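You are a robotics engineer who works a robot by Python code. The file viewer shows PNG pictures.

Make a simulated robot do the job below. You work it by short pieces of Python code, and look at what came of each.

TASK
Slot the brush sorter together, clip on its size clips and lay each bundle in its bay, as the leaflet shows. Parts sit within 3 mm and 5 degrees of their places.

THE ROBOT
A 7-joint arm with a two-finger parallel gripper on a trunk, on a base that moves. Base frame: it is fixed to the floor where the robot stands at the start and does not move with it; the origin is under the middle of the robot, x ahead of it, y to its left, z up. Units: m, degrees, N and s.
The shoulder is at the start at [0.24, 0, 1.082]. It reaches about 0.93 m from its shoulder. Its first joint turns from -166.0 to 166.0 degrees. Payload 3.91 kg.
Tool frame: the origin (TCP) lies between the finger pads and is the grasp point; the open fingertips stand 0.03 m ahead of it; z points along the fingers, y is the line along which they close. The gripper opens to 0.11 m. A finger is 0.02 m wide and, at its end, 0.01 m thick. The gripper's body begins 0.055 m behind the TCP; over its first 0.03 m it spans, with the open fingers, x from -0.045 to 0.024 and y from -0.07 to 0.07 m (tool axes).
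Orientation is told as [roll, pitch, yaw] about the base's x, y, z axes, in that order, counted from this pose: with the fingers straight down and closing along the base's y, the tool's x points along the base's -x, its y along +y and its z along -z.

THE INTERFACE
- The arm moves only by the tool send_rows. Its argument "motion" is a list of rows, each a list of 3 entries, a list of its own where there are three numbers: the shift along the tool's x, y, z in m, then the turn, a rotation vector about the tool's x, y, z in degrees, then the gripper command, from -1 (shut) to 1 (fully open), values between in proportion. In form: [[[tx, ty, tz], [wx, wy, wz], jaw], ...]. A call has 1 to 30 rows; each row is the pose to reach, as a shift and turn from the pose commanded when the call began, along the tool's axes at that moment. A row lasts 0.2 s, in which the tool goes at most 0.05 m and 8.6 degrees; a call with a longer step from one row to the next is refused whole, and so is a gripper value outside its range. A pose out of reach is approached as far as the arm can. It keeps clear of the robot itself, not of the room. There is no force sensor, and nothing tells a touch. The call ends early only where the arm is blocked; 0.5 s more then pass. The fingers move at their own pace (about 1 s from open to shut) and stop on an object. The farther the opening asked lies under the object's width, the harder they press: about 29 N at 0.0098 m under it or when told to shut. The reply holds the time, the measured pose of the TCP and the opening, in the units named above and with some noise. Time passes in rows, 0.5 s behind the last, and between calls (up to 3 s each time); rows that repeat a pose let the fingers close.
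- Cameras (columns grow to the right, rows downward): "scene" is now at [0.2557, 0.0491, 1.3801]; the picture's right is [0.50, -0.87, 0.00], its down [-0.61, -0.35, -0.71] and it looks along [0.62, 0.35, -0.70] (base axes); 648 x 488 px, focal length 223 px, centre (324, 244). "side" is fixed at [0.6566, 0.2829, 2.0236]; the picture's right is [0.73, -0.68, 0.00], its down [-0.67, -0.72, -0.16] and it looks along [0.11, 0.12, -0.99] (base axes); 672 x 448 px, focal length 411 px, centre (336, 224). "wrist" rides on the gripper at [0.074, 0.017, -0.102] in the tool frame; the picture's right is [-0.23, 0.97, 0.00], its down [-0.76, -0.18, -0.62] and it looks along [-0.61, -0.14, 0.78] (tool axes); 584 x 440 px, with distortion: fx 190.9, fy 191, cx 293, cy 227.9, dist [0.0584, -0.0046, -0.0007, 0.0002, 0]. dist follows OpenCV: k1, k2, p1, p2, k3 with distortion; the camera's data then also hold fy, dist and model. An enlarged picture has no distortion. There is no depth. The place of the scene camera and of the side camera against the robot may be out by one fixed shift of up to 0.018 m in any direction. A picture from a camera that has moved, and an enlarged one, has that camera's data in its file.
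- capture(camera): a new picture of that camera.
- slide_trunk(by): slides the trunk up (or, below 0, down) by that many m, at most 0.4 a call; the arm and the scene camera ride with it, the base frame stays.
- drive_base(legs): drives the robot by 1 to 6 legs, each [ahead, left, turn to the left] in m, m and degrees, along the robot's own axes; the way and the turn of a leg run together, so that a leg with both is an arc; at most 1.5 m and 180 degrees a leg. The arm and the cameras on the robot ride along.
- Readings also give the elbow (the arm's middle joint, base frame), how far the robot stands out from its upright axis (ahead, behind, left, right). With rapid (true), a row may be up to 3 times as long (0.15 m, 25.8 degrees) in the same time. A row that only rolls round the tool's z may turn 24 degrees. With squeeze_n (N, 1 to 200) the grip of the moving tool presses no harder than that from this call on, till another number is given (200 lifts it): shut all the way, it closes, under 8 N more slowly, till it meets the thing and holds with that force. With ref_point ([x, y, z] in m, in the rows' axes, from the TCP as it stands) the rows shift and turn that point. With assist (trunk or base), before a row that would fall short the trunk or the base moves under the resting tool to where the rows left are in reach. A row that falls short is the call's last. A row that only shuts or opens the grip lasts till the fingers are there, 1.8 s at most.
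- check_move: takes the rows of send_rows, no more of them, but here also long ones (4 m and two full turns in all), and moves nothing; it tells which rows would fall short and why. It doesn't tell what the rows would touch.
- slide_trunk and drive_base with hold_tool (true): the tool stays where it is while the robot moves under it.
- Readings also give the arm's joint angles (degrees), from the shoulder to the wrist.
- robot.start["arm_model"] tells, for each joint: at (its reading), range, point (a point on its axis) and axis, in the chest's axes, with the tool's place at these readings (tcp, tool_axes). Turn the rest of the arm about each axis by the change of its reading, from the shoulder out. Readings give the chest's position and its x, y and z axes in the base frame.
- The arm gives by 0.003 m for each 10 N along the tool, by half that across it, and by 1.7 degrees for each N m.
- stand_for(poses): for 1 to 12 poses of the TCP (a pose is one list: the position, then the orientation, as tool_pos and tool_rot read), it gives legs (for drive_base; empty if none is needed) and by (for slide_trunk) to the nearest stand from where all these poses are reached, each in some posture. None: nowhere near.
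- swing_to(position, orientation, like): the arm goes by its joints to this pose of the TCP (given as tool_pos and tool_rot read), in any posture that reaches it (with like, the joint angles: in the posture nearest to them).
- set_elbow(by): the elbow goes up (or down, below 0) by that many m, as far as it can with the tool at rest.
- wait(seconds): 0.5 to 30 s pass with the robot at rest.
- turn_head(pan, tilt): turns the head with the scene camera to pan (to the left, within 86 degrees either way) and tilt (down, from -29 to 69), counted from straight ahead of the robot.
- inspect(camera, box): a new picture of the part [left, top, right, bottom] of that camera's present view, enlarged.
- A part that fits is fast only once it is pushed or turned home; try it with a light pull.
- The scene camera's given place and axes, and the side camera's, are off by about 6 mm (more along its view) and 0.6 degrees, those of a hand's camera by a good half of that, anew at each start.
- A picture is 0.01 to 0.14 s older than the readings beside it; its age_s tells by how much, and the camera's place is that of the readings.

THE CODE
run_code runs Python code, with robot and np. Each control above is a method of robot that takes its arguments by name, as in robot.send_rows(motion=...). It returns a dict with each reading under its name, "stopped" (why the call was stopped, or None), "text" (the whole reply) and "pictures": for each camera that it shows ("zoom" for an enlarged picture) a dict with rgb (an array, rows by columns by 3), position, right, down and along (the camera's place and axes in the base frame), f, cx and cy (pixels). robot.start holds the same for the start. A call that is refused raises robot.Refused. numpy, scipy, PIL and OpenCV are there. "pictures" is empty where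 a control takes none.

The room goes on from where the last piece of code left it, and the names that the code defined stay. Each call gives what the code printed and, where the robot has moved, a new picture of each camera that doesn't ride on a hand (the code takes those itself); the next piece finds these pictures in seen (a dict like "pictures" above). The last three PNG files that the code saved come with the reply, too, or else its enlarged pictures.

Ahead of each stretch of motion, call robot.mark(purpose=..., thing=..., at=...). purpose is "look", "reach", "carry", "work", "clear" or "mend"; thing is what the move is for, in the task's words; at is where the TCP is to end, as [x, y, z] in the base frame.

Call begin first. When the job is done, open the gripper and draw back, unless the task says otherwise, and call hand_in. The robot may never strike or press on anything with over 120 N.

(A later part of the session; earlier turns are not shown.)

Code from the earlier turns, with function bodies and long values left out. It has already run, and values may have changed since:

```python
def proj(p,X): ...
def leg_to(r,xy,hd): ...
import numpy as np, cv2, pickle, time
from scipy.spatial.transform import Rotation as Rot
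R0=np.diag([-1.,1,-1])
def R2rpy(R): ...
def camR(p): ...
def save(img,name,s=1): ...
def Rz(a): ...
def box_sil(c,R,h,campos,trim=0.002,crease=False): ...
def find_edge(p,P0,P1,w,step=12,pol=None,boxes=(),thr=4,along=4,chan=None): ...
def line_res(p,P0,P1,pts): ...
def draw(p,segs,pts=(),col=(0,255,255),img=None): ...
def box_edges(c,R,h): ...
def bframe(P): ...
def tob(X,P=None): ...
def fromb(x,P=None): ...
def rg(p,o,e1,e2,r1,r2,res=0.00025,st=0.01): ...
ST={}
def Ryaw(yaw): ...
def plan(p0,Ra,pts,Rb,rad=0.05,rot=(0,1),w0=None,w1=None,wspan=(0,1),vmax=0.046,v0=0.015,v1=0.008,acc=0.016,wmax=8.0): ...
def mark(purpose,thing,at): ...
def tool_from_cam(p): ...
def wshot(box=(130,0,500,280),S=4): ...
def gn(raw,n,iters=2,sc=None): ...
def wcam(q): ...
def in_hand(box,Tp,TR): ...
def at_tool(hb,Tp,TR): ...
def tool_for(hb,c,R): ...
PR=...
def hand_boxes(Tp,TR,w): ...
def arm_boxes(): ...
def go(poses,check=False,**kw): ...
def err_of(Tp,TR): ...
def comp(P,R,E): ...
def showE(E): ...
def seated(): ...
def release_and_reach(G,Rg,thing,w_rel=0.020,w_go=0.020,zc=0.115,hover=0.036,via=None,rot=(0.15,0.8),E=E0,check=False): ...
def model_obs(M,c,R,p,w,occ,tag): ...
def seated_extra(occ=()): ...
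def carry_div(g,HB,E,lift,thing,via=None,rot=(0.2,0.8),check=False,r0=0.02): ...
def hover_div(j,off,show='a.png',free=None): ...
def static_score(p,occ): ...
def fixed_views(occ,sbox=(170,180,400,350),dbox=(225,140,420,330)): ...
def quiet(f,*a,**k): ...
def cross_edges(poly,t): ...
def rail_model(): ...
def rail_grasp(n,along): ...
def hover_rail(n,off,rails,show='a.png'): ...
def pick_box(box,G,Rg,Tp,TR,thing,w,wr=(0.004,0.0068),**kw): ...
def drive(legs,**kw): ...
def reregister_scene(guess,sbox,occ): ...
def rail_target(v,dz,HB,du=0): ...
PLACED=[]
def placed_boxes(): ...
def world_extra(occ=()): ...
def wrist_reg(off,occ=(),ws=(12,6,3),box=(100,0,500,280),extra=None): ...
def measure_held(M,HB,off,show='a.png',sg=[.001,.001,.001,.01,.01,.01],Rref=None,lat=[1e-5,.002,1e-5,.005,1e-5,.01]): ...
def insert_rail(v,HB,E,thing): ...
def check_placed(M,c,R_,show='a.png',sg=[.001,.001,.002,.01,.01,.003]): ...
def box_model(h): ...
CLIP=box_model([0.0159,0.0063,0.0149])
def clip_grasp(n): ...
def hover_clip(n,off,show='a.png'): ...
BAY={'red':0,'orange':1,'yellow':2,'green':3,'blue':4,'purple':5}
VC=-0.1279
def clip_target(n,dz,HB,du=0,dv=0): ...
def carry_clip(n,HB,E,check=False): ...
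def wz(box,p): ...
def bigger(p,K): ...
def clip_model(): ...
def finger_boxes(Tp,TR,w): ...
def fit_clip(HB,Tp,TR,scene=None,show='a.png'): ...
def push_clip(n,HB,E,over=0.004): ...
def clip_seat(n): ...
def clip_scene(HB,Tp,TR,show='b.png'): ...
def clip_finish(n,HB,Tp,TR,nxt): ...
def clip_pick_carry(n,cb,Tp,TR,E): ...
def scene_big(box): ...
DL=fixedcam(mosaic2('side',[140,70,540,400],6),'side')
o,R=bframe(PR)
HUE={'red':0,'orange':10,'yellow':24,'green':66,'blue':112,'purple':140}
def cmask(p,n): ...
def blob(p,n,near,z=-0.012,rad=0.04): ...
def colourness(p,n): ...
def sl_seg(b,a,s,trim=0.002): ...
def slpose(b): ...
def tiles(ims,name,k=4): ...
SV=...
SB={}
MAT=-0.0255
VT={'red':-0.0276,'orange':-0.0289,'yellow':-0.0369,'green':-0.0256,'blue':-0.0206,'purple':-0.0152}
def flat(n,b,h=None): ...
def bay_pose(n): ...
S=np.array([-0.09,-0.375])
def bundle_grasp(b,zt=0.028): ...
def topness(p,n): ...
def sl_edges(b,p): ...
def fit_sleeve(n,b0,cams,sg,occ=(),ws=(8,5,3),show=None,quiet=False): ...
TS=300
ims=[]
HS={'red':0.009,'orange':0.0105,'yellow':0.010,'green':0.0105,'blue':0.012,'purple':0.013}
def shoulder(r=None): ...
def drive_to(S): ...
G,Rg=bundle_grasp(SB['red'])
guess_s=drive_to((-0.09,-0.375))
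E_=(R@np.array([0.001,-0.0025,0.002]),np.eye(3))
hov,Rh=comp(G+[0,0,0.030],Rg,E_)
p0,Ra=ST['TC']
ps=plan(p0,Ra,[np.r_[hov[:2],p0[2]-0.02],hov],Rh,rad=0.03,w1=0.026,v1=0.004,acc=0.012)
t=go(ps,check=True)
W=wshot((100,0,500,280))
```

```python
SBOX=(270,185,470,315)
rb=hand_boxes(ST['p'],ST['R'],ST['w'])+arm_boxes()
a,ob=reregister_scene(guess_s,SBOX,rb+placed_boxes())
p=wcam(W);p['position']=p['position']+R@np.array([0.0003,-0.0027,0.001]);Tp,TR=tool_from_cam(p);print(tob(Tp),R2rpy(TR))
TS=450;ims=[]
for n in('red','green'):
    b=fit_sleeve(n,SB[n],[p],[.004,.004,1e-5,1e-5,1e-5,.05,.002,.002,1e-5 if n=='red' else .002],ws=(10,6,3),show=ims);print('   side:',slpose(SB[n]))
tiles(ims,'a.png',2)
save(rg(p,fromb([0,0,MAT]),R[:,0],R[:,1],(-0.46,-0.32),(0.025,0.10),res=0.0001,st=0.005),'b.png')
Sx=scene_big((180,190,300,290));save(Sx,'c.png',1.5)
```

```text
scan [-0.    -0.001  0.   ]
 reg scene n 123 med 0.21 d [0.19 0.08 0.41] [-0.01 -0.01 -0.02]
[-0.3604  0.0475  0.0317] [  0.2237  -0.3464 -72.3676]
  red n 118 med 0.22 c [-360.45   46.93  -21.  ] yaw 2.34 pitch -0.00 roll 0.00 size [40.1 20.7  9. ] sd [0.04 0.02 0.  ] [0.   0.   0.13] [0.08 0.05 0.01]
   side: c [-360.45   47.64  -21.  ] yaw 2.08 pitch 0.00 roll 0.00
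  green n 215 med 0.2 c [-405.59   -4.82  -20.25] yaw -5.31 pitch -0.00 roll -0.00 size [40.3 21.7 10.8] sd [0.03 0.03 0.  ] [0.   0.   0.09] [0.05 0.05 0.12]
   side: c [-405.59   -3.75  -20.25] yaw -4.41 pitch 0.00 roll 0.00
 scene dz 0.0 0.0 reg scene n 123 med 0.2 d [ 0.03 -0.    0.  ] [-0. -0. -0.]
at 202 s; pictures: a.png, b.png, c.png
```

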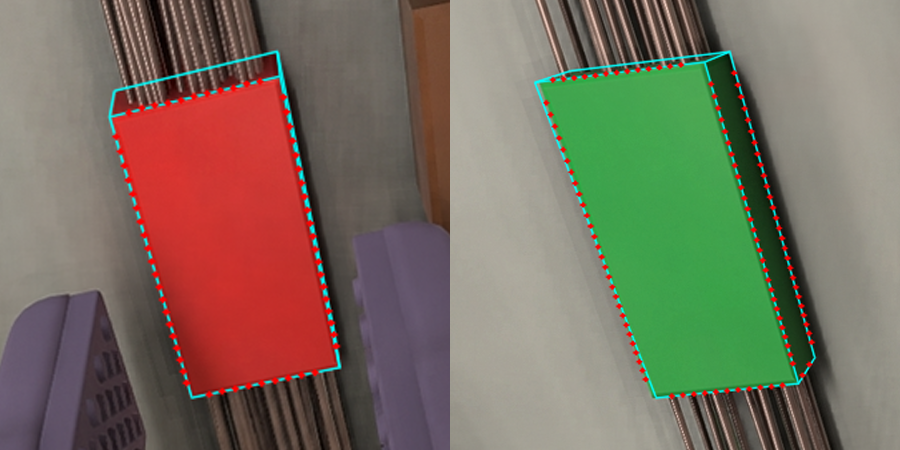

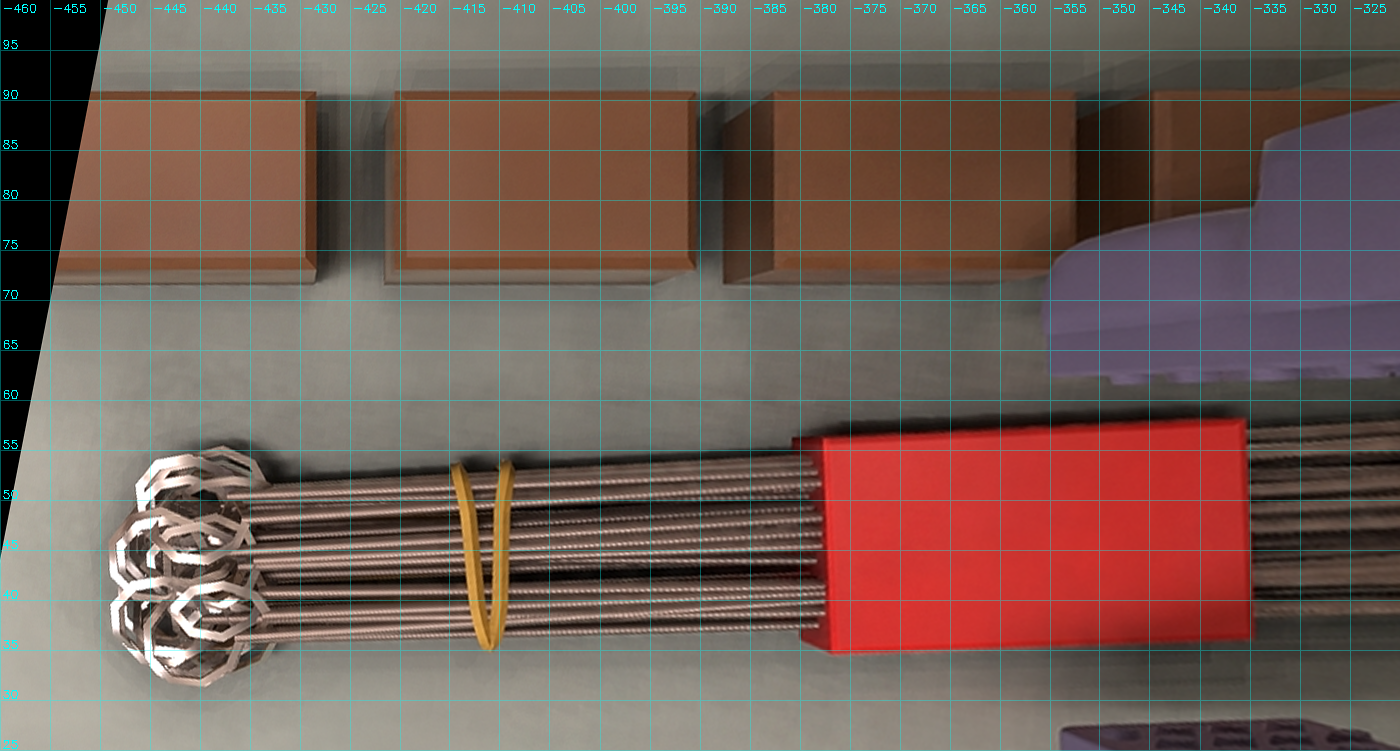

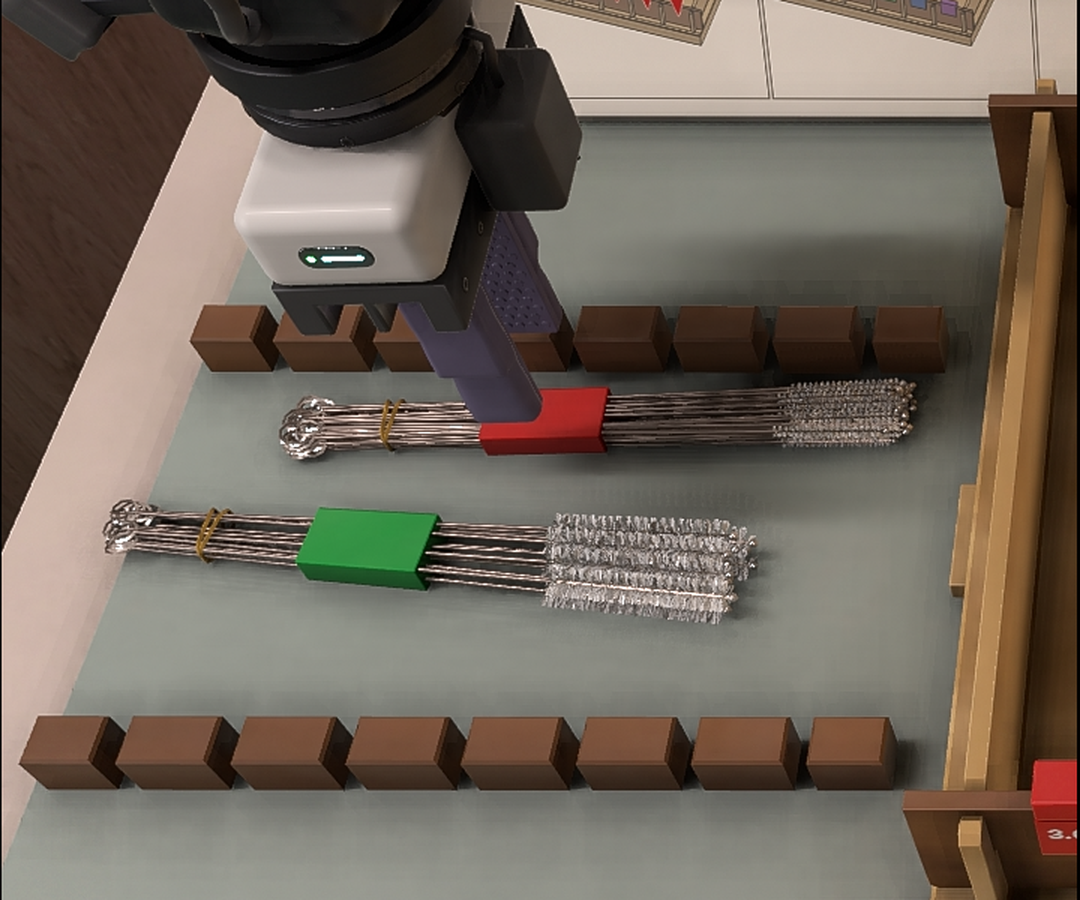

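```python
def hover_bundle(n,off,show='a.png'):
    W=wshot((100,0,500,280));p=wcam(W);p['position']=p['position']+bframe(PR)[1]@np.array(off);Tp,TR=tool_from_cam(p);ST['Wp']=p
    ims=[];b=fit_sleeve(n,SB[n],[p],[.006,.006,1e-5,1e-5,1e-5,.08,.002,.002,1e-5],ws=(16,8,4,3),show=ims,occ=finger_boxes(Tp,TR,ST['w']))
    print(' side:',slpose(SB[n]),'| tcp',(tob(Tp)*1e3).round(1),R2rpy(TR).round(2),'E',*showE(err_of(Tp,TR)))
    if show:
        im=cv2.resize(p['rgb'],None,fx=TS/p['rgb'].shape[0],fy=TS/p['rgb'].shape[0],interpolation=cv2.INTER_AREA);save(np.hstack([im,ims[0]]),show)
    return Tp,TR,b
def held_sleeve(n,HB,Tp,TR,p,show=None,sg=[.002,.0008,.001,.003,.01,.01,1e-5,1e-5,1e-5],more=()):
    hb=at_tool(HB,Tp,TR);z=wz([240,140,360,230],p);ims=[]
    b=fit_sleeve(n,hb,[z]+list(more),sg,ws=(12,6,4),show=ims,occ=[(c,R_,h+[0.001,0.001,0.001]) for c,R_,h in finger_boxes(Tp,TR,ST['w'])])
    H2=in_hand(b,Tp,TR);print('  in hand',(H2[0]*1e3).round(2),Rot.from_matrix(H2[1]@HB[1].T).as_rotvec(degrees=True).round(2),'was',(HB[0]*1e3).round(2))
    if show: save(np.hstack(ims),show)
    return H2,b
def pick_bundle(n,b,Tp,TR,dy=0.,zt=0.028):
    E=err_of(Tp,TR);off=Tp-ST['p'];G,Rg=bundle_grasp(b,zt);G=G+Rg[:,1]*dy;Gc,Rc=comp(G,Rg,E);p0,Ra=ST['TC'];w=ST['cw']
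    ps=plan(p0,Ra,[np.r_[Gc[:2],p0[2]-0.008],Gc],Rc,rad=0.008,rot=(0,0.35),w1=w,v0=0.006,v1=0.004,acc=0.006);ps+=[(Gc,Rc,0.0)]
    mark('reach',n+' bundle',G);go(ps)
    assert 0.017<ST['w']<0.024,ST['w']
    W=wshot((100,0,500,280));p=wcam(W);p['position']=p['position']+off;Tp,TR=tool_from_cam(p);ST['Wp']=p
    H=in_hand(b,Tp,TR);rv=Rot.from_matrix(H[1]@R0.T).as_rotvec()
    HB=np.array([H[0][0],0.0001,H[0][2]]),Rot.from_rotvec([0,rv[1],0]).as_matrix()@R0,b[2]
    print(' tcp',(tob(Tp)*1e3).round(1),'predicted in hand',(H[0]*1e3).round(2),np.degrees(rv).round(2))
    return HB,Tp,TR
Tp,TR,b=hover_bundle('red',(0.0003,-0.0027,0.001),show=None);SBw={'red':b}
HB,Tp,TR=pick_bundle('red',b,Tp,TR,dy=-0.0009)
H2,b2_=held_sleeve('red',HB,Tp,TR,ST['Wp'],show='a.png');save(ST['Wp'],'b.png',0.7)
```

```text
red n 118 med 0.2 c [-360.44   46.93  -21.  ] yaw 2.34 pitch -0.00 roll 0.00 size [40.1 20.7  9. ] sd [0.04 0.02 0.  ] [0.   0.   0.13] [0.08 0.05 0.01]
 side: c [-360.45   47.64  -21.  ] yaw 2.08 pitch 0.00 roll 0.00 | tcp [-360.4   47.5   31.7] [  0.22  -0.35 -72.37] E [ 1.05 -2.65  1.21] [ 0.24 -0.34 -0.07]
t 203.7 tcp [-0.3607  0.0507  0.0015] rot [0.3, 0.2, -72.5] w 0.0195 err mm [0.8 2.  0.2] deg [ 0.53 -0.13 -0.53] q [18.6, 98.9, -100.8, 103.7, -83.9, 77.4, -8.3] elb [-0.01 -0.02  0.28] trunk 0.092
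 tcp [-360.4   48.     2.5] predicted in hand [ 0.05 -1.17 23.51] [ 0.26 -0.16 -0.45]
  red n 79 med 0.27 c [-360.5    48.46  -21.03] yaw 2.02 pitch -0.24 roll 0.26 size [40.1 20.7  9. ] sd [0.1  0.04 0.18] [0.06 0.15 0.11] [0.01 0.01 0.01]
  in hand [ 0.06  0.36 23.54] [ 0.   -0.24 -0.12] was [ 0.05  0.1  23.51]
at 204 s; pictures: scene, side, a.png, b.png
```

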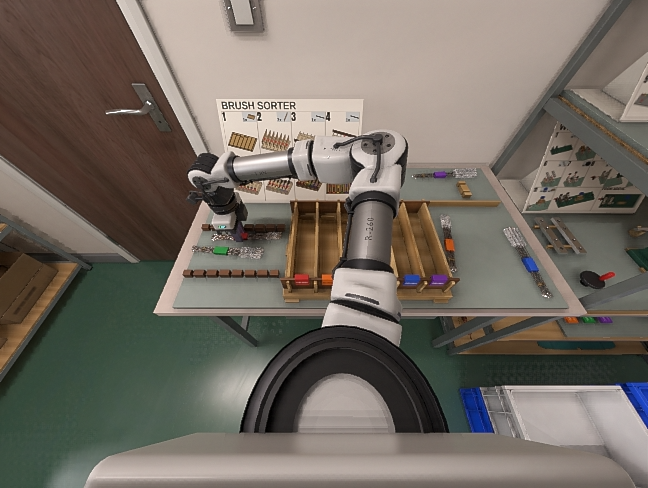

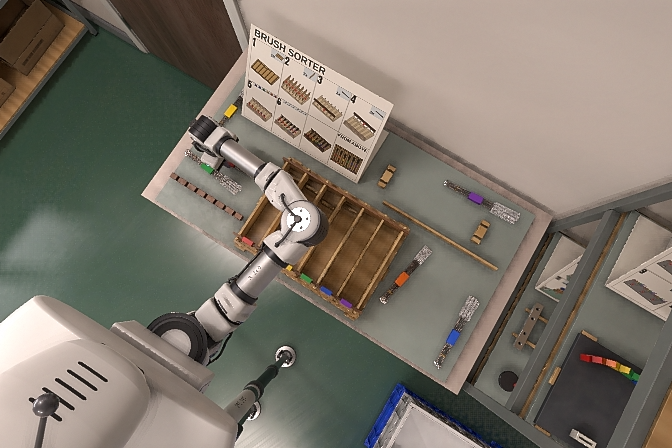

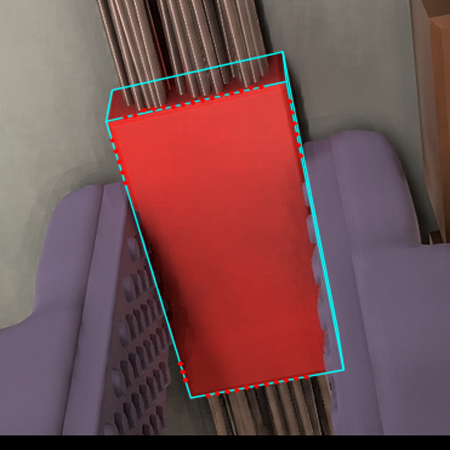

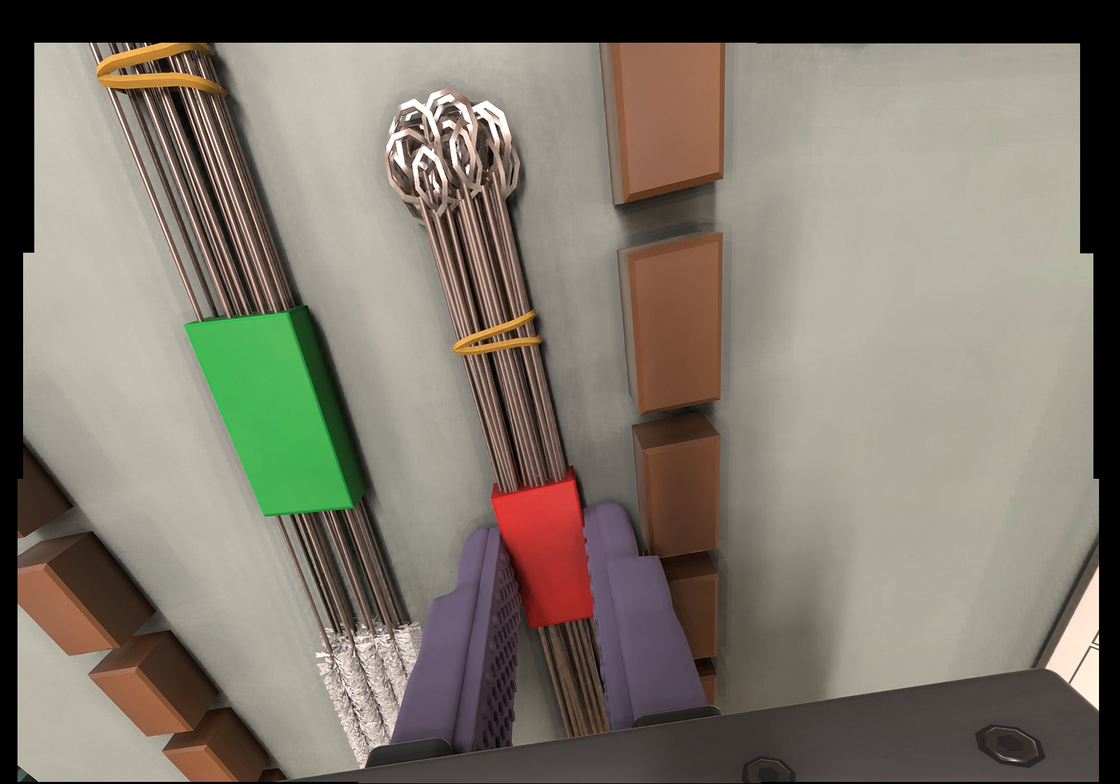

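```python
HB=(H2[0],HB[1],HB[2])
def bundle_target(n,dz,HB,du=0,dv=0):
    return tool_for(HB,fromb([(BAY[n]-2.5)*PR['pitch']+du,VT[n]+dv,HB[2][2]+dz]),bframe(PR)[1]@Rz(90))
def carry_bundle(n,HB,E,via=(),rot=(0.25,0.92),zc=0.112,check=False):
    P1,R1=comp(*bundle_target(n,0.062,HB),E);p0,Ra=ST['TC'];zc=PR['bz']+zc
    pts=[np.r_[p0[:2],zc]]+[np.r_[fromb([*v_,0])[:2],zc] for v_ in via]+[np.r_[P1[:2],zc],P1]
    ps=plan(p0,Ra,pts,R1,rad=[0.03]+[0.08]*len(via)+[0.03],rot=rot,w1=0.0,v0=0.006,v1=0.004,acc=0.010,vmax=0.04)
    t=go(ps,check=True);assert 'every row' in t and len(ps)<=30,len(ps)
    if check: return ps
    mark('carry',n+' bundle',P1-[0,0,0.062]);return go(ps)
LAID={}
def bundle_boxes(b): return [(b[0]+b[1][:,0]*0.016,b[1],np.array([0.125,0.016,0.008]))]
def laid_boxes(): return [x for b in LAID.values() for x in bundle_boxes(b)]
def bay_look(n,HB,off,show='a.png'):
    off=bframe(PR)[1]@np.array(off);hb=at_tool(HB,ST['p']+off,ST['R'])
    p,Tp,TR=wrist_reg(off,occ=bundle_boxes(hb)+laid_boxes(),box=(40,0,540,290))
    H2,b=held_sleeve(n,HB,Tp,TR,p,show='b.png')
    print(' tcp',(tob(Tp)*1e3).round(2),'off',((tob(Tp)-tob(ST['p']))*1e3).round(2),'E',*showE(err_of(Tp,TR)),'| target',round((BAY[n]-2.5)*PR['pitch']*1e3,1),VT[n]*1e3)
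    if show: save(draw(p,[o_[1:3] for o_ in ST['Wob']],[o_[3] for o_ in ST['Wob']]),show,0.6)
    return H2,b,Tp,TR
carry_bundle('red',HB,(R@np.array([0.0005,0,0.001]),np.eye(3)))
H2,b,Tp,TR=bay_look('red',HB,(0,0,0.001))
```

```text
every row is in reach
t 207.6 tcp [-0.1609 -0.0263  0.0905] rot [-0.5, 0.1, 15.3] w 0.0195 err mm [-1.   1.1  1.5] deg [ 0.06 -0.5  -0.32] q [55.4, 96.6, -81.7, 131.4, -79.6, 92.4, -103.1] elb [ 0.18 -0.14  0.28] trunk 0.092
 reg wrist n 272 med 0.22 d [-0.95 -1.11 -0.03] [-0.02  0.02 -0.01]
  red n 80 med 0.24 c [-160.49  -27.6    67.67] yaw 89.70 pitch 0.00 roll -0.61 size [40.1 20.7  9. ] sd [0.1  0.04 0.18] [0.06 0.15 0.11] [0.01 0.01 0.01]
  in hand [ 0.19  0.51 23.21] [0.01 0.06 0.01] was [ 0.06  0.36 23.54]
 tcp [-160.22  -27.37   90.89] off [ 0.7  -1.04  0.38] E [-0.31  0.11  1.85] [ 0.05 -0.6  -0.3 ] | target -159.8 -27.599999999999998
at 208 s; pictures: scene, side, b.png, a.png
```

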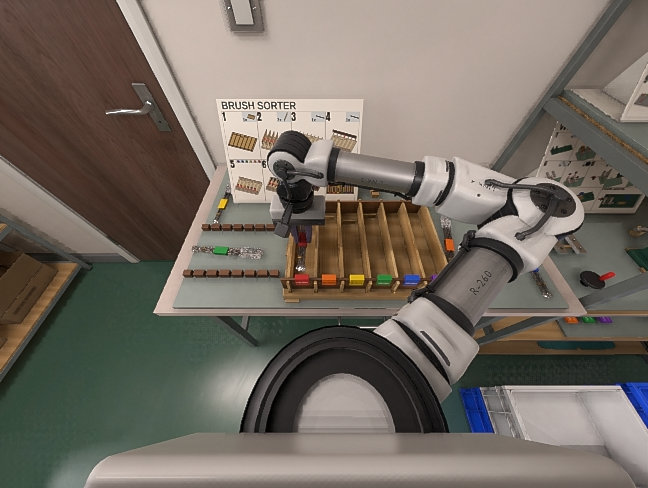

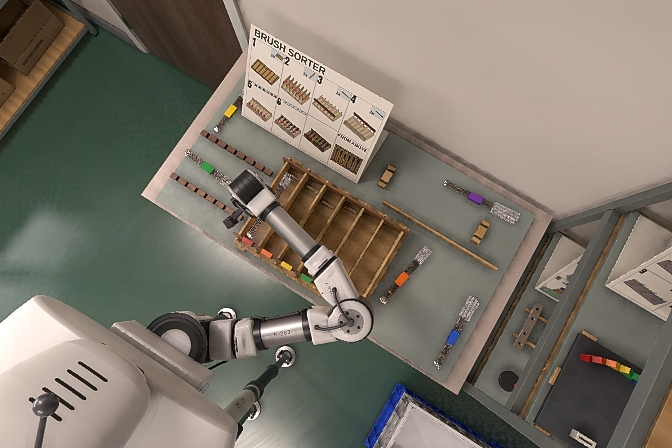

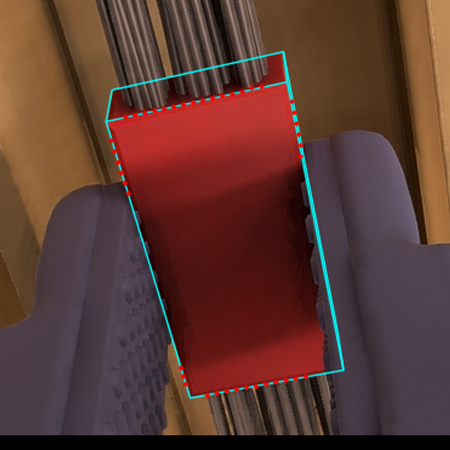

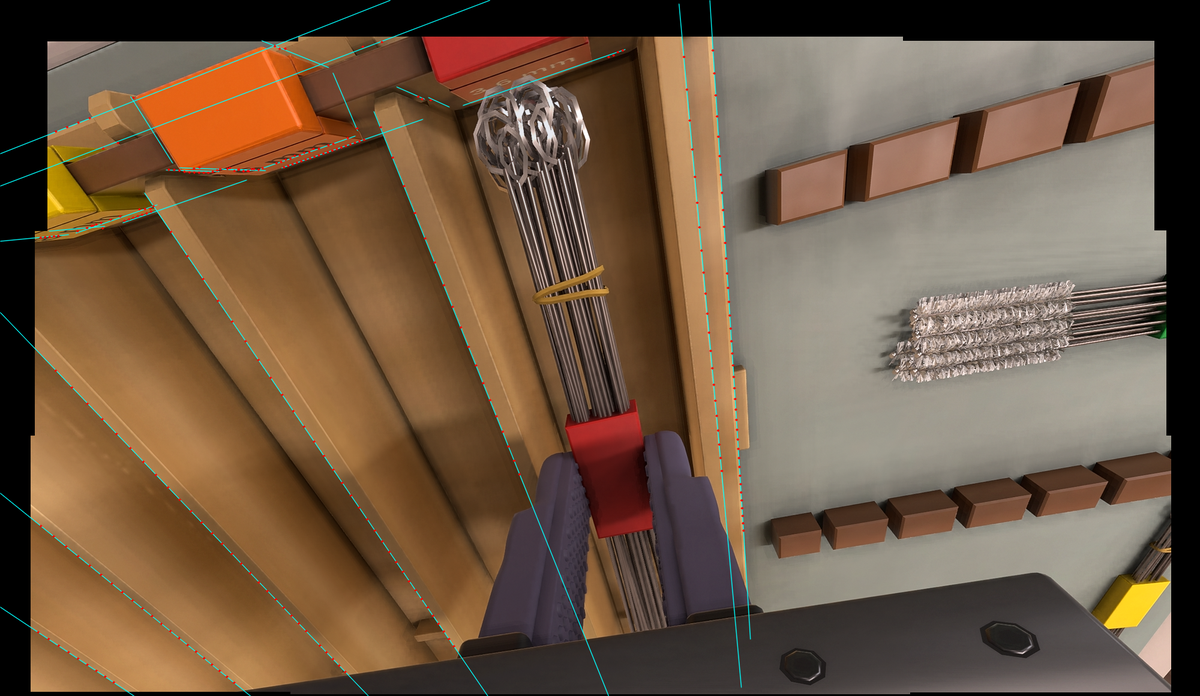

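```python
CERR={'purple':-0.6,'blue':0.2,'green':0.1,'yellow':0.4,'orange':-0.5,'red':0.3}
PLACED[2:]=[(CLIP,fromb([(BAY[n]-2.5)*PR['pitch']+CERR[n]*1e-3,VC,0.0437]),R) for n in CERR]
def lower_bundle(n,HB,Tp,TR,over=0.0008):
    E=err_of(Tp,TR);P1,R1=comp(*bundle_target(n,-over,HB),E);p0,Ra=ST['TC']
    ps=plan(p0,Ra,[np.r_[P1[:2],p0[2]-0.008],P1],R1,rad=0.008,rot=(0,0.25),w1=0.0,v0=0.006,v1=0.002,acc=0.005)
    mark('carry',n+' bundle',P1);return go(ps)
HB=(np.array([H2[0][0],H2[0][1],0.0234]),HB[1],HB[2])
lower_bundle('red',HB,Tp,TR)
H2,b,Tp,TR=bay_look('red',HB,(0.0007,-0.001,0.0004))
```

```text
t 209.2 tcp [-0.1587 -0.027   0.0276] rot [0.5, 0.1, 15.8] w 0.0195 err mm [0.2 0.5 2.4] deg [ 0.11 -0.1  -0.12] q [56.1, 92.2, -90.8, 132.7, -88.7, 87.6, -103.6] elb [ 0.19 -0.14  0.25] trunk 0.092
 reg wrist n 184 med 0.19 d [ 1.08 -0.98 -1.04] [-0.01  0.01  0.03]
  red n 80 med 0.18 c [-160.09  -29.35    5.2 ] yaw 90.12 pitch 0.08 roll 0.48 size [40.1 20.7  9. ] sd [0.1  0.04 0.18] [0.06 0.14 0.11] [0.01 0.01 0.01]
  in hand [ 0.2   0.5  23.04] [0.01 0.07 0.08] was [ 0.19  0.51 23.4 ]
 tcp [-159.4   -29.07   28.24] off [-0.69 -2.12  0.63] E [-0.44 -1.62  2.99] [ 0.05 -0.11 -0.1 ] | target -159.8 -27.599999999999998
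at 209 s; pictures: scene, side, b.png, a.png
```

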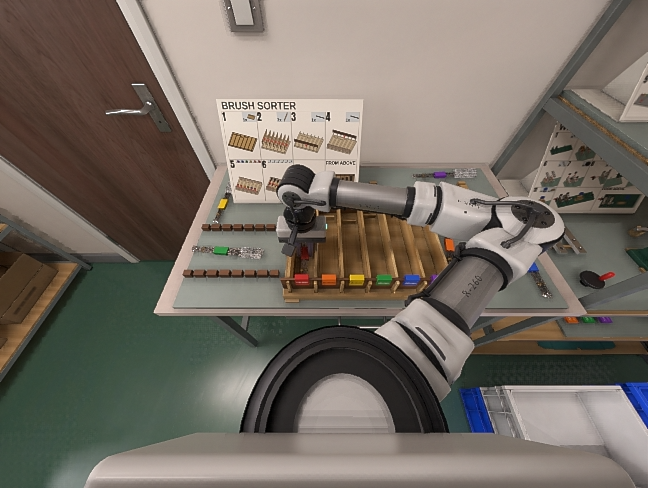

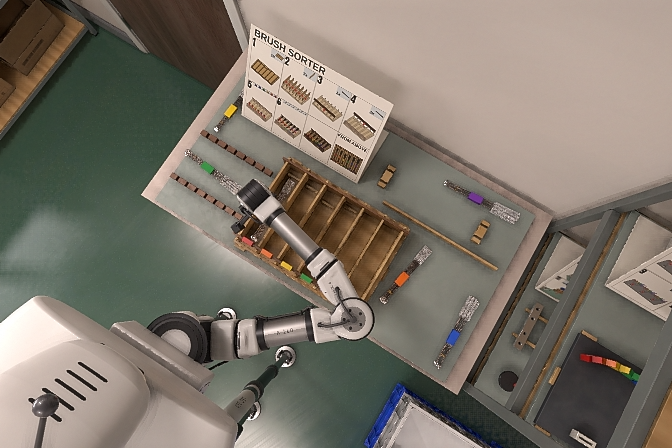

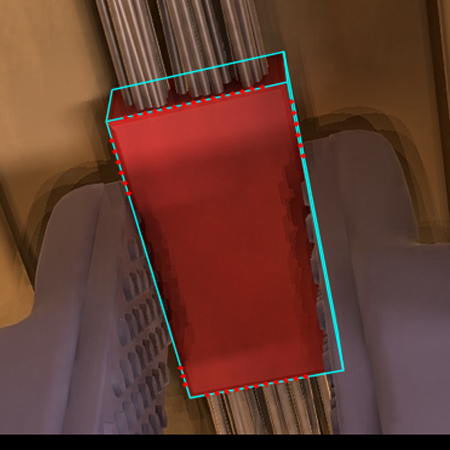

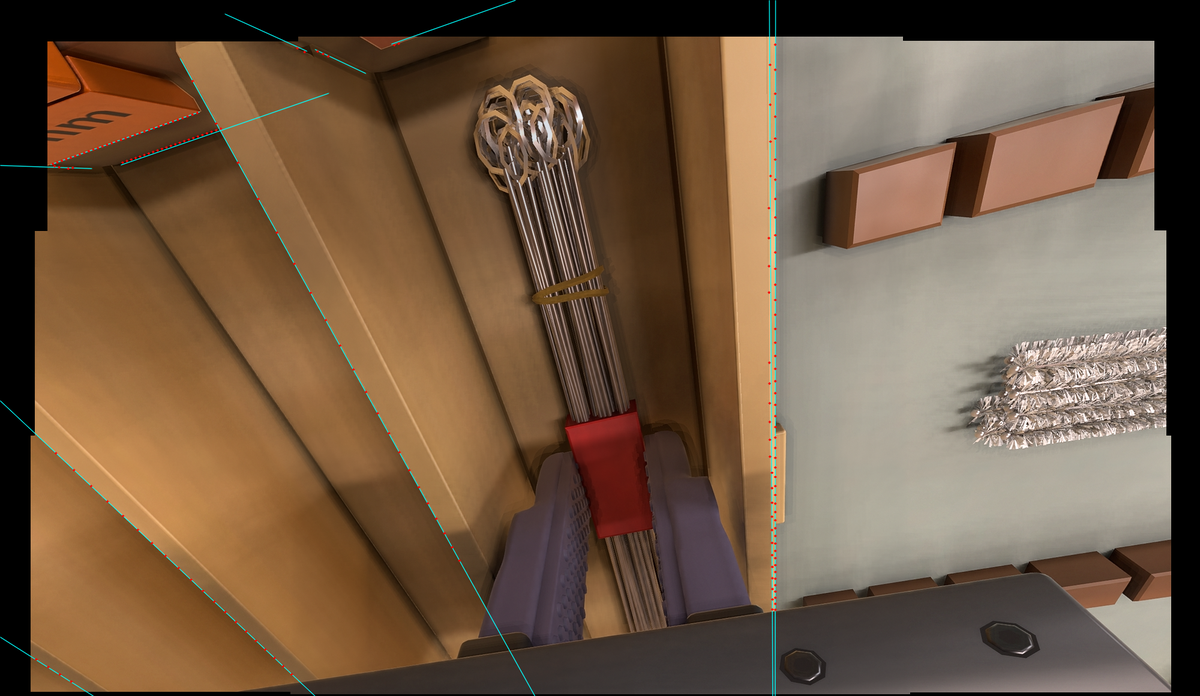

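```python
def fixed_check(n,b,Tp,TR,name='a.png',held=True):
    rb=hand_boxes(Tp,TR,ST['w'])+arm_boxes()+placed_boxes()
    cams=fixed_views(rb+seated()+bundle_boxes(b)+laid_boxes(),sbox=SBOX);ST['cams']=cams
    u=(BAY[n]-2.5)*PR['pitch'];R=bframe(PR)[1]
    ims=[rg(c,fromb([0,0,2*b[2][2]]),R[:,0],R[:,1],(u-0.035,u+0.035),(-0.13,0.13),res=0.00025,st=0.01) for c in cams+[ST['Wp']]]
    save(np.hstack(ims),name);return cams
cams=fixed_check('red',b,Tp,TR)
```

```text
scene dz 0.2 -0.2 reg scene n 60 med 0.23 d [ 0.07  0.01 -0.22] [-0.   -0.   -0.01]
at 209 s; pictures: a.png
```

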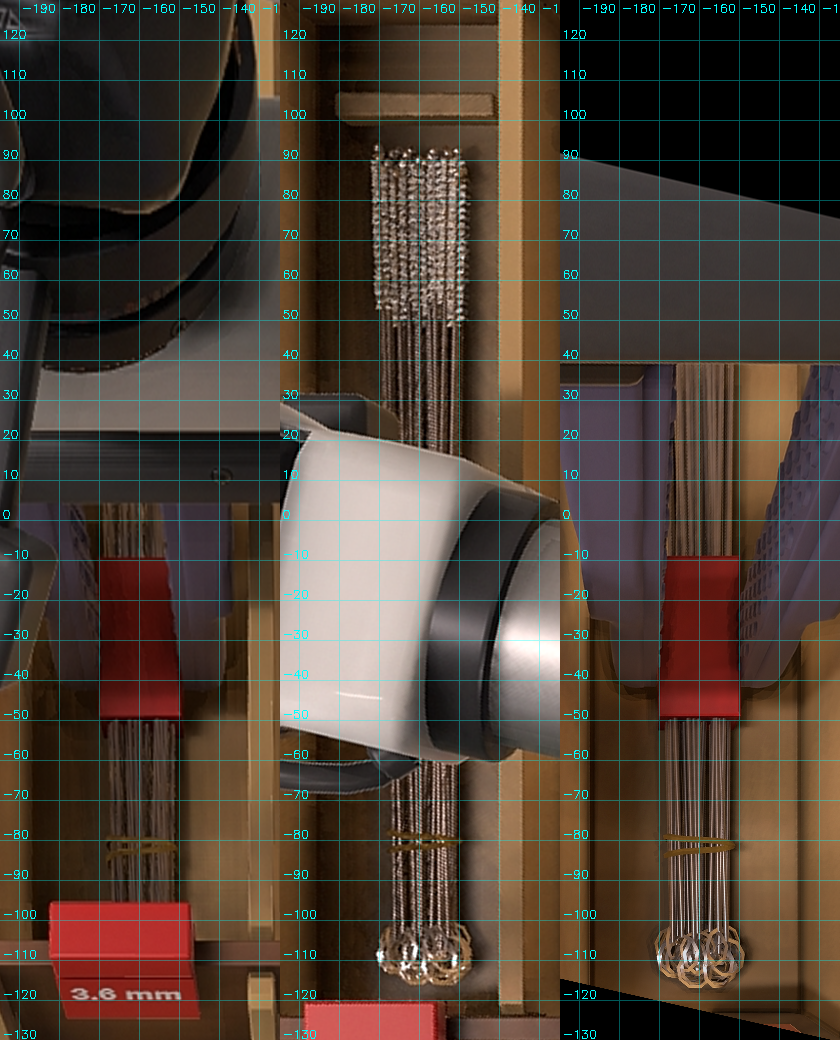

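```python
Lo=fromb([0,0.192,-0.021]);Le2=R[:,1]*np.sin(np.radians(30))+R[:,2]*np.cos(np.radians(30))
cand={k:v for k,v in globals().items() if isinstance(v,dict) and 'rgb' in v and 'position' in v and 'f' in v}
Xc=Lo+R[:,0]*-0.05+Le2*0.055
for k,v in cand.items():
    try:
        uv=proj(v,Xc);d=(Xc-v['position'])@v['along'];H_,W_=v['rgb'].shape[:2]
        if d>0 and 0<uv[0]<W_ and 0<uv[1]<H_: print(k,v.get('cam'),'mm/px',round(d/v['f']*1e3,3),uv.round())
    except Exception as e: pass
im=rg(DL,Lo,R[:,0],Le2,(-0.11,0.01),(0.0,0.12),res=0.0001,st=0.02);save(im,'a.png')
```

```text
Mside None mm/px 0.487 [1246.  459.]
Mscene None mm/px 0.715 [973.  96.]
a scene mm/px 0.551 [429.   9.]
Mscene1 None mm/px 0.593 [1092.  332.]
W1 None mm/px 2.072 [486. 236.]
Wm1 wrist mm/px 0.518 [1705.  946.]
Mscene2 scene mm/px 0.509 [1356.  575.]
Wm2 wrist mm/px 0.396 [1863.  667.]
w2 wrist mm/px 0.394 [1873.  672.]
w1 wrist mm/px 0.515 [1713.  952.]
s2 scene mm/px 0.516 [1386.  590.]
sd None mm/px 0.487 [1271.  493.]
s0 None mm/px 0.719 [989. 110.]
s0full None mm/px 4.344 [304. 193.]
old wrist mm/px 0.394 [1873.  672.]
Ms5 scene mm/px 0.509 [696. 216.]
Md5 side mm/px 0.487 [736. 159.]
ps5 scene mm/px 0.516 [726. 231.]
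pd5 side mm/px 0.487 [761. 193.]
ms scene mm/px 0.509 [576. 156.]
md side mm/px 0.487 [706.  99.]
Ms7 scene mm/px 0.509 [1236.   36.]
Md7 side mm/px 0.487 [1156.  279.]
p1 wrist mm/px 0.267 [1008.  957.]
WL wrist mm/px 0.14 [230. 659.]
sc_ scene mm/px 0.574 [578. 103.]
DL side mm/px 0.487 [1241.  553.]
at 209 s; pictures: a.png
```

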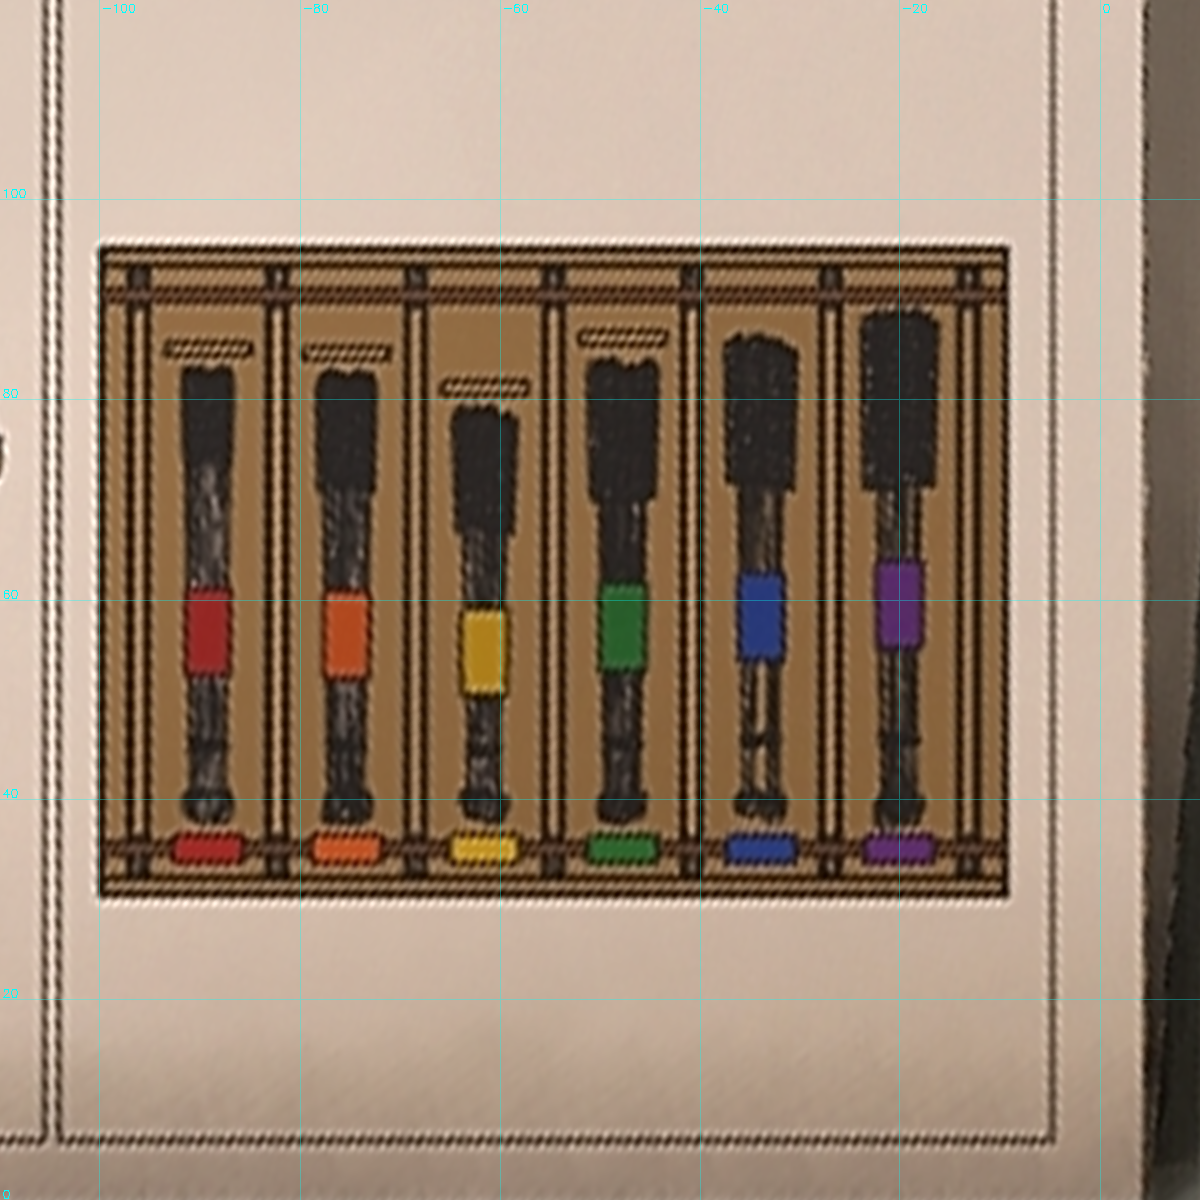

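```python
def scene_sleeve(n,b,Tp,TR,show='c.png',held=True):
    rb=hand_boxes(Tp,TR,ST['w'])+arm_boxes()+placed_boxes()
    cams=fixed_views(rb+seated()+bundle_boxes(b)+laid_boxes(),sbox=SBOX);ST['cams']=cams
    b0=(fromb([*tob(b[0])[:2],b[2][2]]),bframe(PR)[1]@Rz(90),b[2]);ims=[]
    occ=[(c,R_,h+0.0008) for c,R_,h in finger_boxes(Tp,TR,ST['w'])]+rb[1:]+seated()
    out=[]
    for c in (cams[:1] if held else cams):
        try: out.append(fit_sleeve(n,b0,[c],[.004,.004,1e-5,1e-5,1e-5,.03,1e-5,1e-5,1e-5],occ=occ,ws=(8,5,3),show=ims))
        except Exception as e: print('  not seen in',c.get('cam'))
    if show and ims: save(np.hstack(ims),show)
    return out
p0,Ra=ST['TC'];P1=p0+R@np.array([0.0002,0.0019,-0.0003])
mark('carry','red bundle',P1);go([(P1,Ra,0.0)])
H2,b,Tp,TR=bay_look('red',HB,(0.0,-0.0015,0.0004),show=None)
scene_sleeve('red',b,Tp,TR)
```

```text
t 209.7 tcp [-0.1591 -0.0252  0.0275] rot [0.5, 0.1, 15.8] w 0.0195 err mm [-0.3  0.4  2.6] deg [ 0.11 -0.1  -0.12] q [56.0, 92.2, -90.8, 132.4, -88.6, 87.6, -103.7] elb [ 0.19 -0.14  0.25] trunk 0.092
 reg wrist n 180 med 0.3 d [ 0.04 -0.45 -0.84] [0.02 0.04 0.05]
  red n 80 med 0.22 c [-160.07  -27.78    5.22] yaw 90.10 pitch -0.01 roll 0.46 size [40.1 20.7  9. ] sd [0.1  0.04 0.18] [0.06 0.14 0.11] [0.01 0.01 0.01]
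  in hand [ 0.2   0.5  23.05] [0.01 0.07 0.08] was [ 0.19  0.51 23.4 ]
 tcp [-159.38  -27.55   28.27] off [-0.33 -2.36  0.75] E [-0.63 -1.99  3.31] [ 0.13 -0.13 -0.12] | target -159.8 -27.599999999999998
 scene dz 0.1 -0.3 reg scene n 61 med 0.24 d [ 0.04  0.01 -0.2 ] [-0. -0. -0.]
  red n 8 med 0.15 c [-159.34  -27.75    4.5 ] yaw 90.06 pitch -0.00 roll 0.00 size [40.1 20.7  9. ] sd [0.14 0.22 0.  ] [0.   0.   0.56] [0.01 0.01 0.01]
at 210 s; pictures: scene, side, b.png, c.png
```

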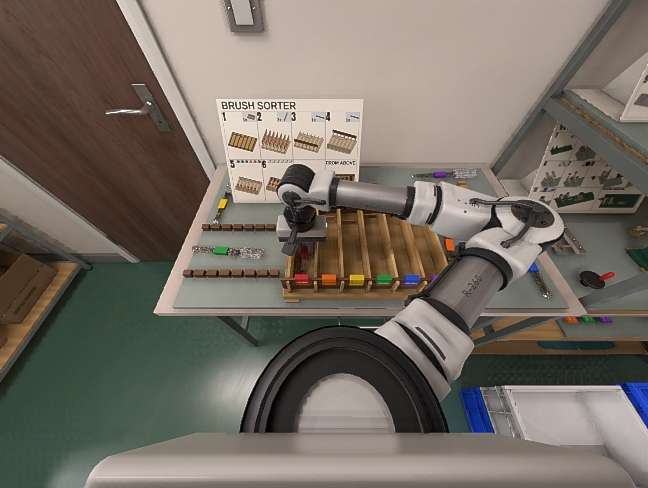

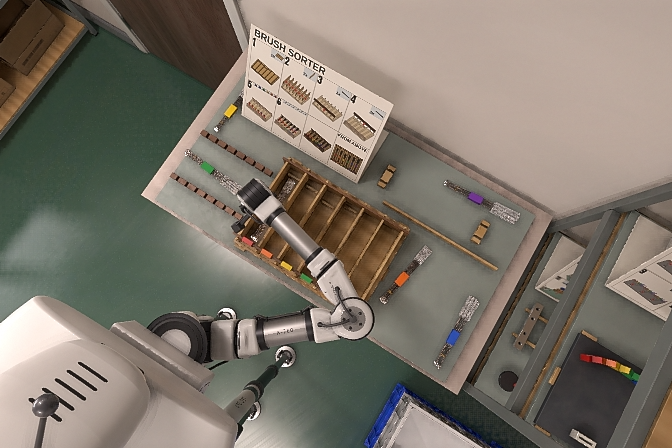

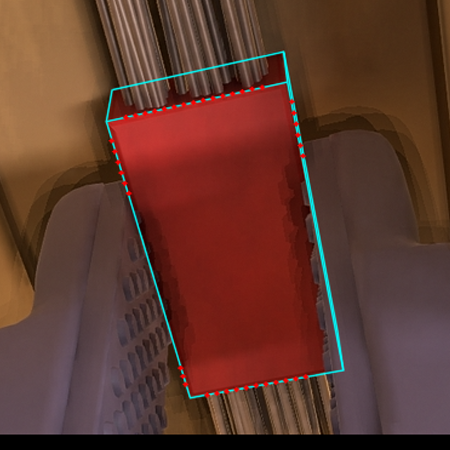

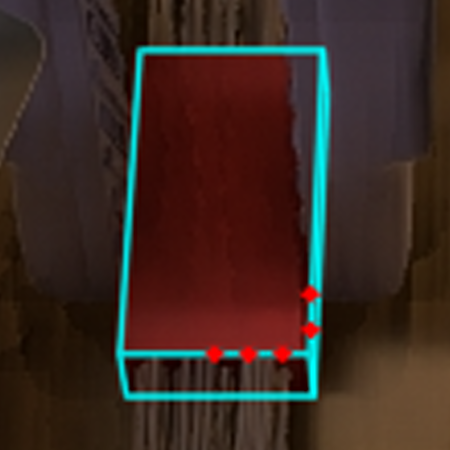

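```python
def next_bundle(n,nxt,b,E,w_go=0.032,off=(0.0003,-0.0027,0.001),via=None,rot=(0.2,0.8)):
    G,Rg=bundle_grasp(SB[nxt]);E_=(R@np.array(E),np.eye(3));w_rel=round(ST['w']+0.0047,4)
    kw=dict(w_rel=w_rel,w_go=w_go,zc=0.114,hover=0.030,rot=rot,E=E_,via=via)
    t=release_and_reach(G,Rg,nxt+' bundle',check=True,**kw);assert 'every row' in t
    release_and_reach(G,Rg,nxt+' bundle',**kw)
    Tp,TR,bn=hover_bundle(nxt,off,show='a.png');SBw[nxt]=bn
    out=scene_sleeve(n,b,Tp,TR,held=False);LAID[n]=out[0] if out else b
    print(' target',round((BAY[n]-2.5)*PR['pitch']*1e3,1),VT[n]*1e3)
    return Tp,TR,bn
SB['green']=(SB['green'][0],R@Rz(-5.2),np.array([0.02,0.0108,0.0054]))
Tp,TR,bn=next_bundle('red','green',b,(0.0005,-0.0025,0.0015))
```

```text
every row is in reach
t 210.5 tcp [-0.1595 -0.0242  0.0266] rot [0.5, 0.2, 15.8] w 0.0247 err mm [-0.8  1.3  1.7] deg [ 0.01 -0.1  -0.12] q [55.9, 92.1, -91.0, 132.3, -88.9, 87.5, -103.8] elb [ 0.18 -0.14  0.24] trunk 0.092
t 214.6 tcp [-0.406   0.0013  0.031 ] rot [0.3, -0.4, -79.9] w 0.0314 err mm [0.  2.5 0. ] deg [ 0.26 -0.43 -0.32] q [12.2, 103.8, -100.0, 106.4, -79.4, 77.2, 7.3] elb [-0.05 -0.03  0.31] trunk 0.092
  green n 122 med 0.34 c [-405.96   -3.61  -20.25] yaw -5.34 pitch -0.00 roll -0.00 size [40.9 21.8 10.8] sd [0.04 0.03 0.  ] [0.   0.   0.15] [0.07 0.06 0.01]
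 side: c [-405.59   -3.75  -20.25] yaw -5.20 pitch 0.00 roll 0.00 | tcp [-405.7   -1.4   32. ] [  0.17  -0.36 -79.88] E [ 0.34 -0.15  1.01] [ 0.14 -0.38 -0.3 ]
 scene dz 0.1 0.1 reg scene n 119 med 0.08 d [-0.1  -0.03 -0.16] [-0.   -0.   -0.01]
  red n 18 med 0.16 c [-160.36  -26.58    4.5 ] yaw 90.43 pitch -0.00 roll 0.00 size [40.1 20.7  9. ] sd [0.24 0.07 0.  ] [0.   0.   0.32] [0.01 0.01 0.01]
  not seen in side
 target -159.8 -27.599999999999998
at 215 s; pictures: scene, side, a.png, c.png
```

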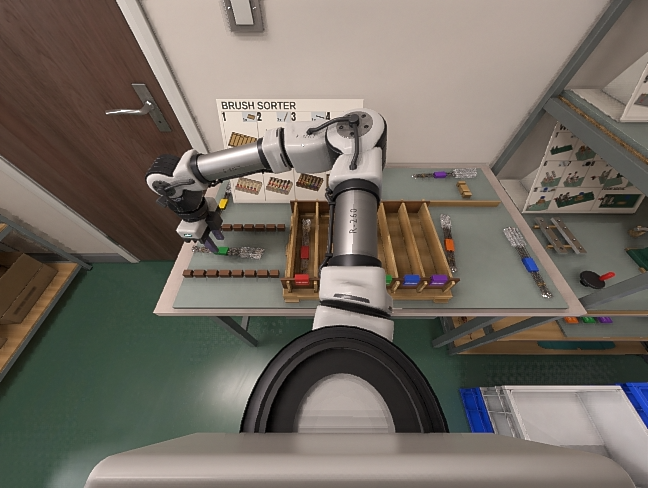

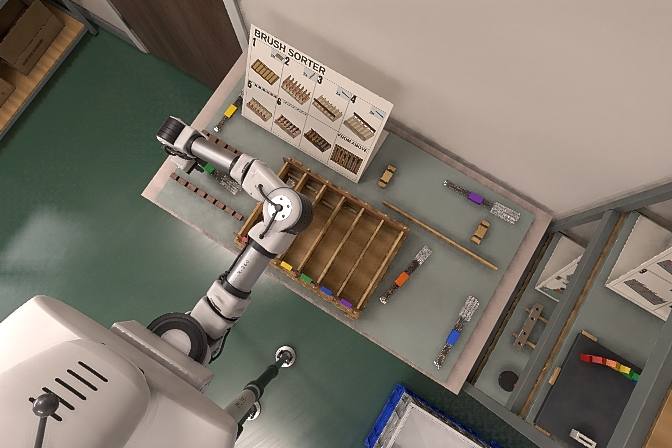

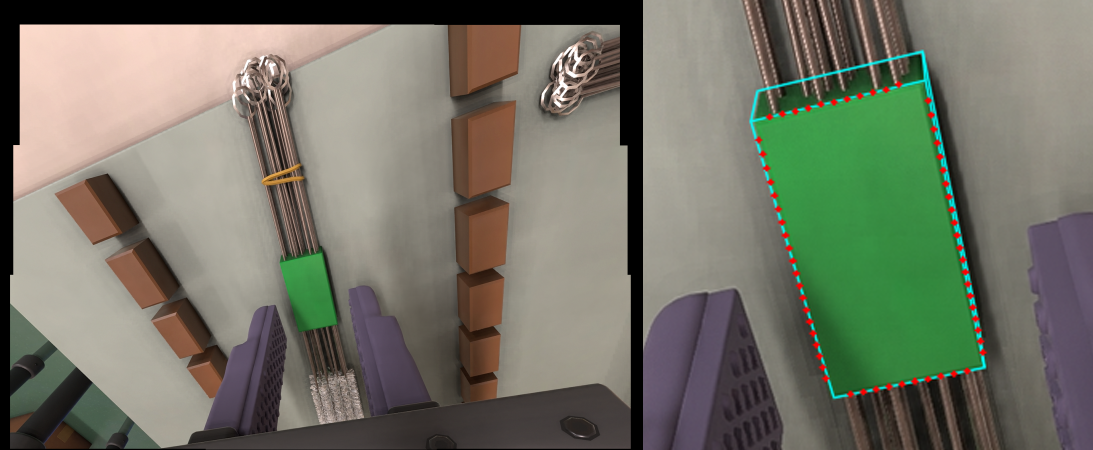

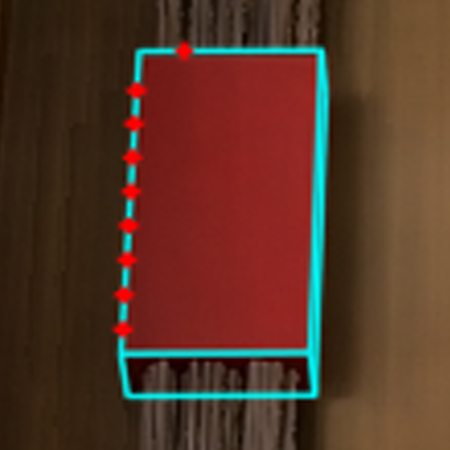

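```python
def pick_and_carry(n,bn,Tp,TR,E,offb=(0.0003,-0.001,0.0005),dy=0.,**kw):
    HB,Tp,TR=pick_bundle(n,bn,Tp,TR,dy=dy)
    H2,b=held_sleeve(n,HB,Tp,TR,ST['Wp'],show='c.png')
    assert abs(H2[0][0])<0.003 and abs(H2[0][1])<0.0015 and 0.018<H2[0][2]<0.0265
    HB=(H2[0],HB[1],HB[2])
    carry_bundle(n,HB,(R@np.array(E),np.eye(3)),**kw)
    H2,b,Tp,TR=bay_look(n,HB,offb)
    return (H2[0],HB[1],HB[2]),b,Tp,TR
bn=(bn[0],bn[1],np.array([0.0202,0.0108,bn[2][2]]))
HB,b,Tp,TR=pick_and_carry('green',bn,Tp,TR,(0,0,0.0015))
```

```text
t 216.5 tcp [-0.4073 -0.0014  0.0019] rot [0.0, 0.2, -79.6] w 0.0206 err mm [-1.   2.1  0.4] deg [ 0.16 -0.18 -0.18] q [11.8, 101.6, -102.6, 106.8, -82.3, 74.7, 8.0] elb [-0.06 -0.02  0.3 ] trunk 0.092
 tcp [-407.    -4.1    2.9] predicted in hand [-1.06  0.54 23.16] [ 0.02 -0.16  0.11]
  green n 85 med 0.35 c [-407.05   -3.64  -19.16] yaw -5.57 pitch -0.65 roll 0.02 size [40.4 21.6 10.8] sd [0.11 0.04 0.19] [0.06 0.15 0.12] [0.01 0.01 0.01]
  in hand [ 0.02  0.41 22.07] [ 0.   -0.65  0.34] was [-1.06  0.1  23.16]
every row is in reach
t 220.9 tcp [ 0.0323 -0.0242  0.0902] rot [-0.3, 0.0, 15.6] w 0.0206 err mm [-0.1  1.3  2.2] deg [ 0.16 -0.3  -0.02] q [83.9, 91.4, -79.9, 128.4, -82.8, 97.2, -134.9] elb [ 0.26 -0.3   0.25] trunk 0.092
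 reg wrist n 298 med 0.43 d [ 0.41 -1.33 -0.28] [ 0.02 -0.07 -0.01]
  green n 86 med 0.25 c [ 31.63 -26.5   68.27] yaw 89.63 pitch -0.46 roll -0.37 size [40.4 21.6 10.8] sd [0.11 0.04 0.19] [0.06 0.15 0.11] [0.01 0.01 0.01]
  in hand [ 0.16  0.57 21.8 ] [-0.   -0.32  0.32] was [ 0.02  0.41 22.07]
 tcp [ 32.06 -26.33  90.07] off [-0.22 -2.15 -0.14] E [-0.3  -0.81  2.1 ] [ 0.13 -0.37 -0.05] | target 32.0 -25.6
at 221 s; pictures: scene, side, c.png, b.png, a.png
```

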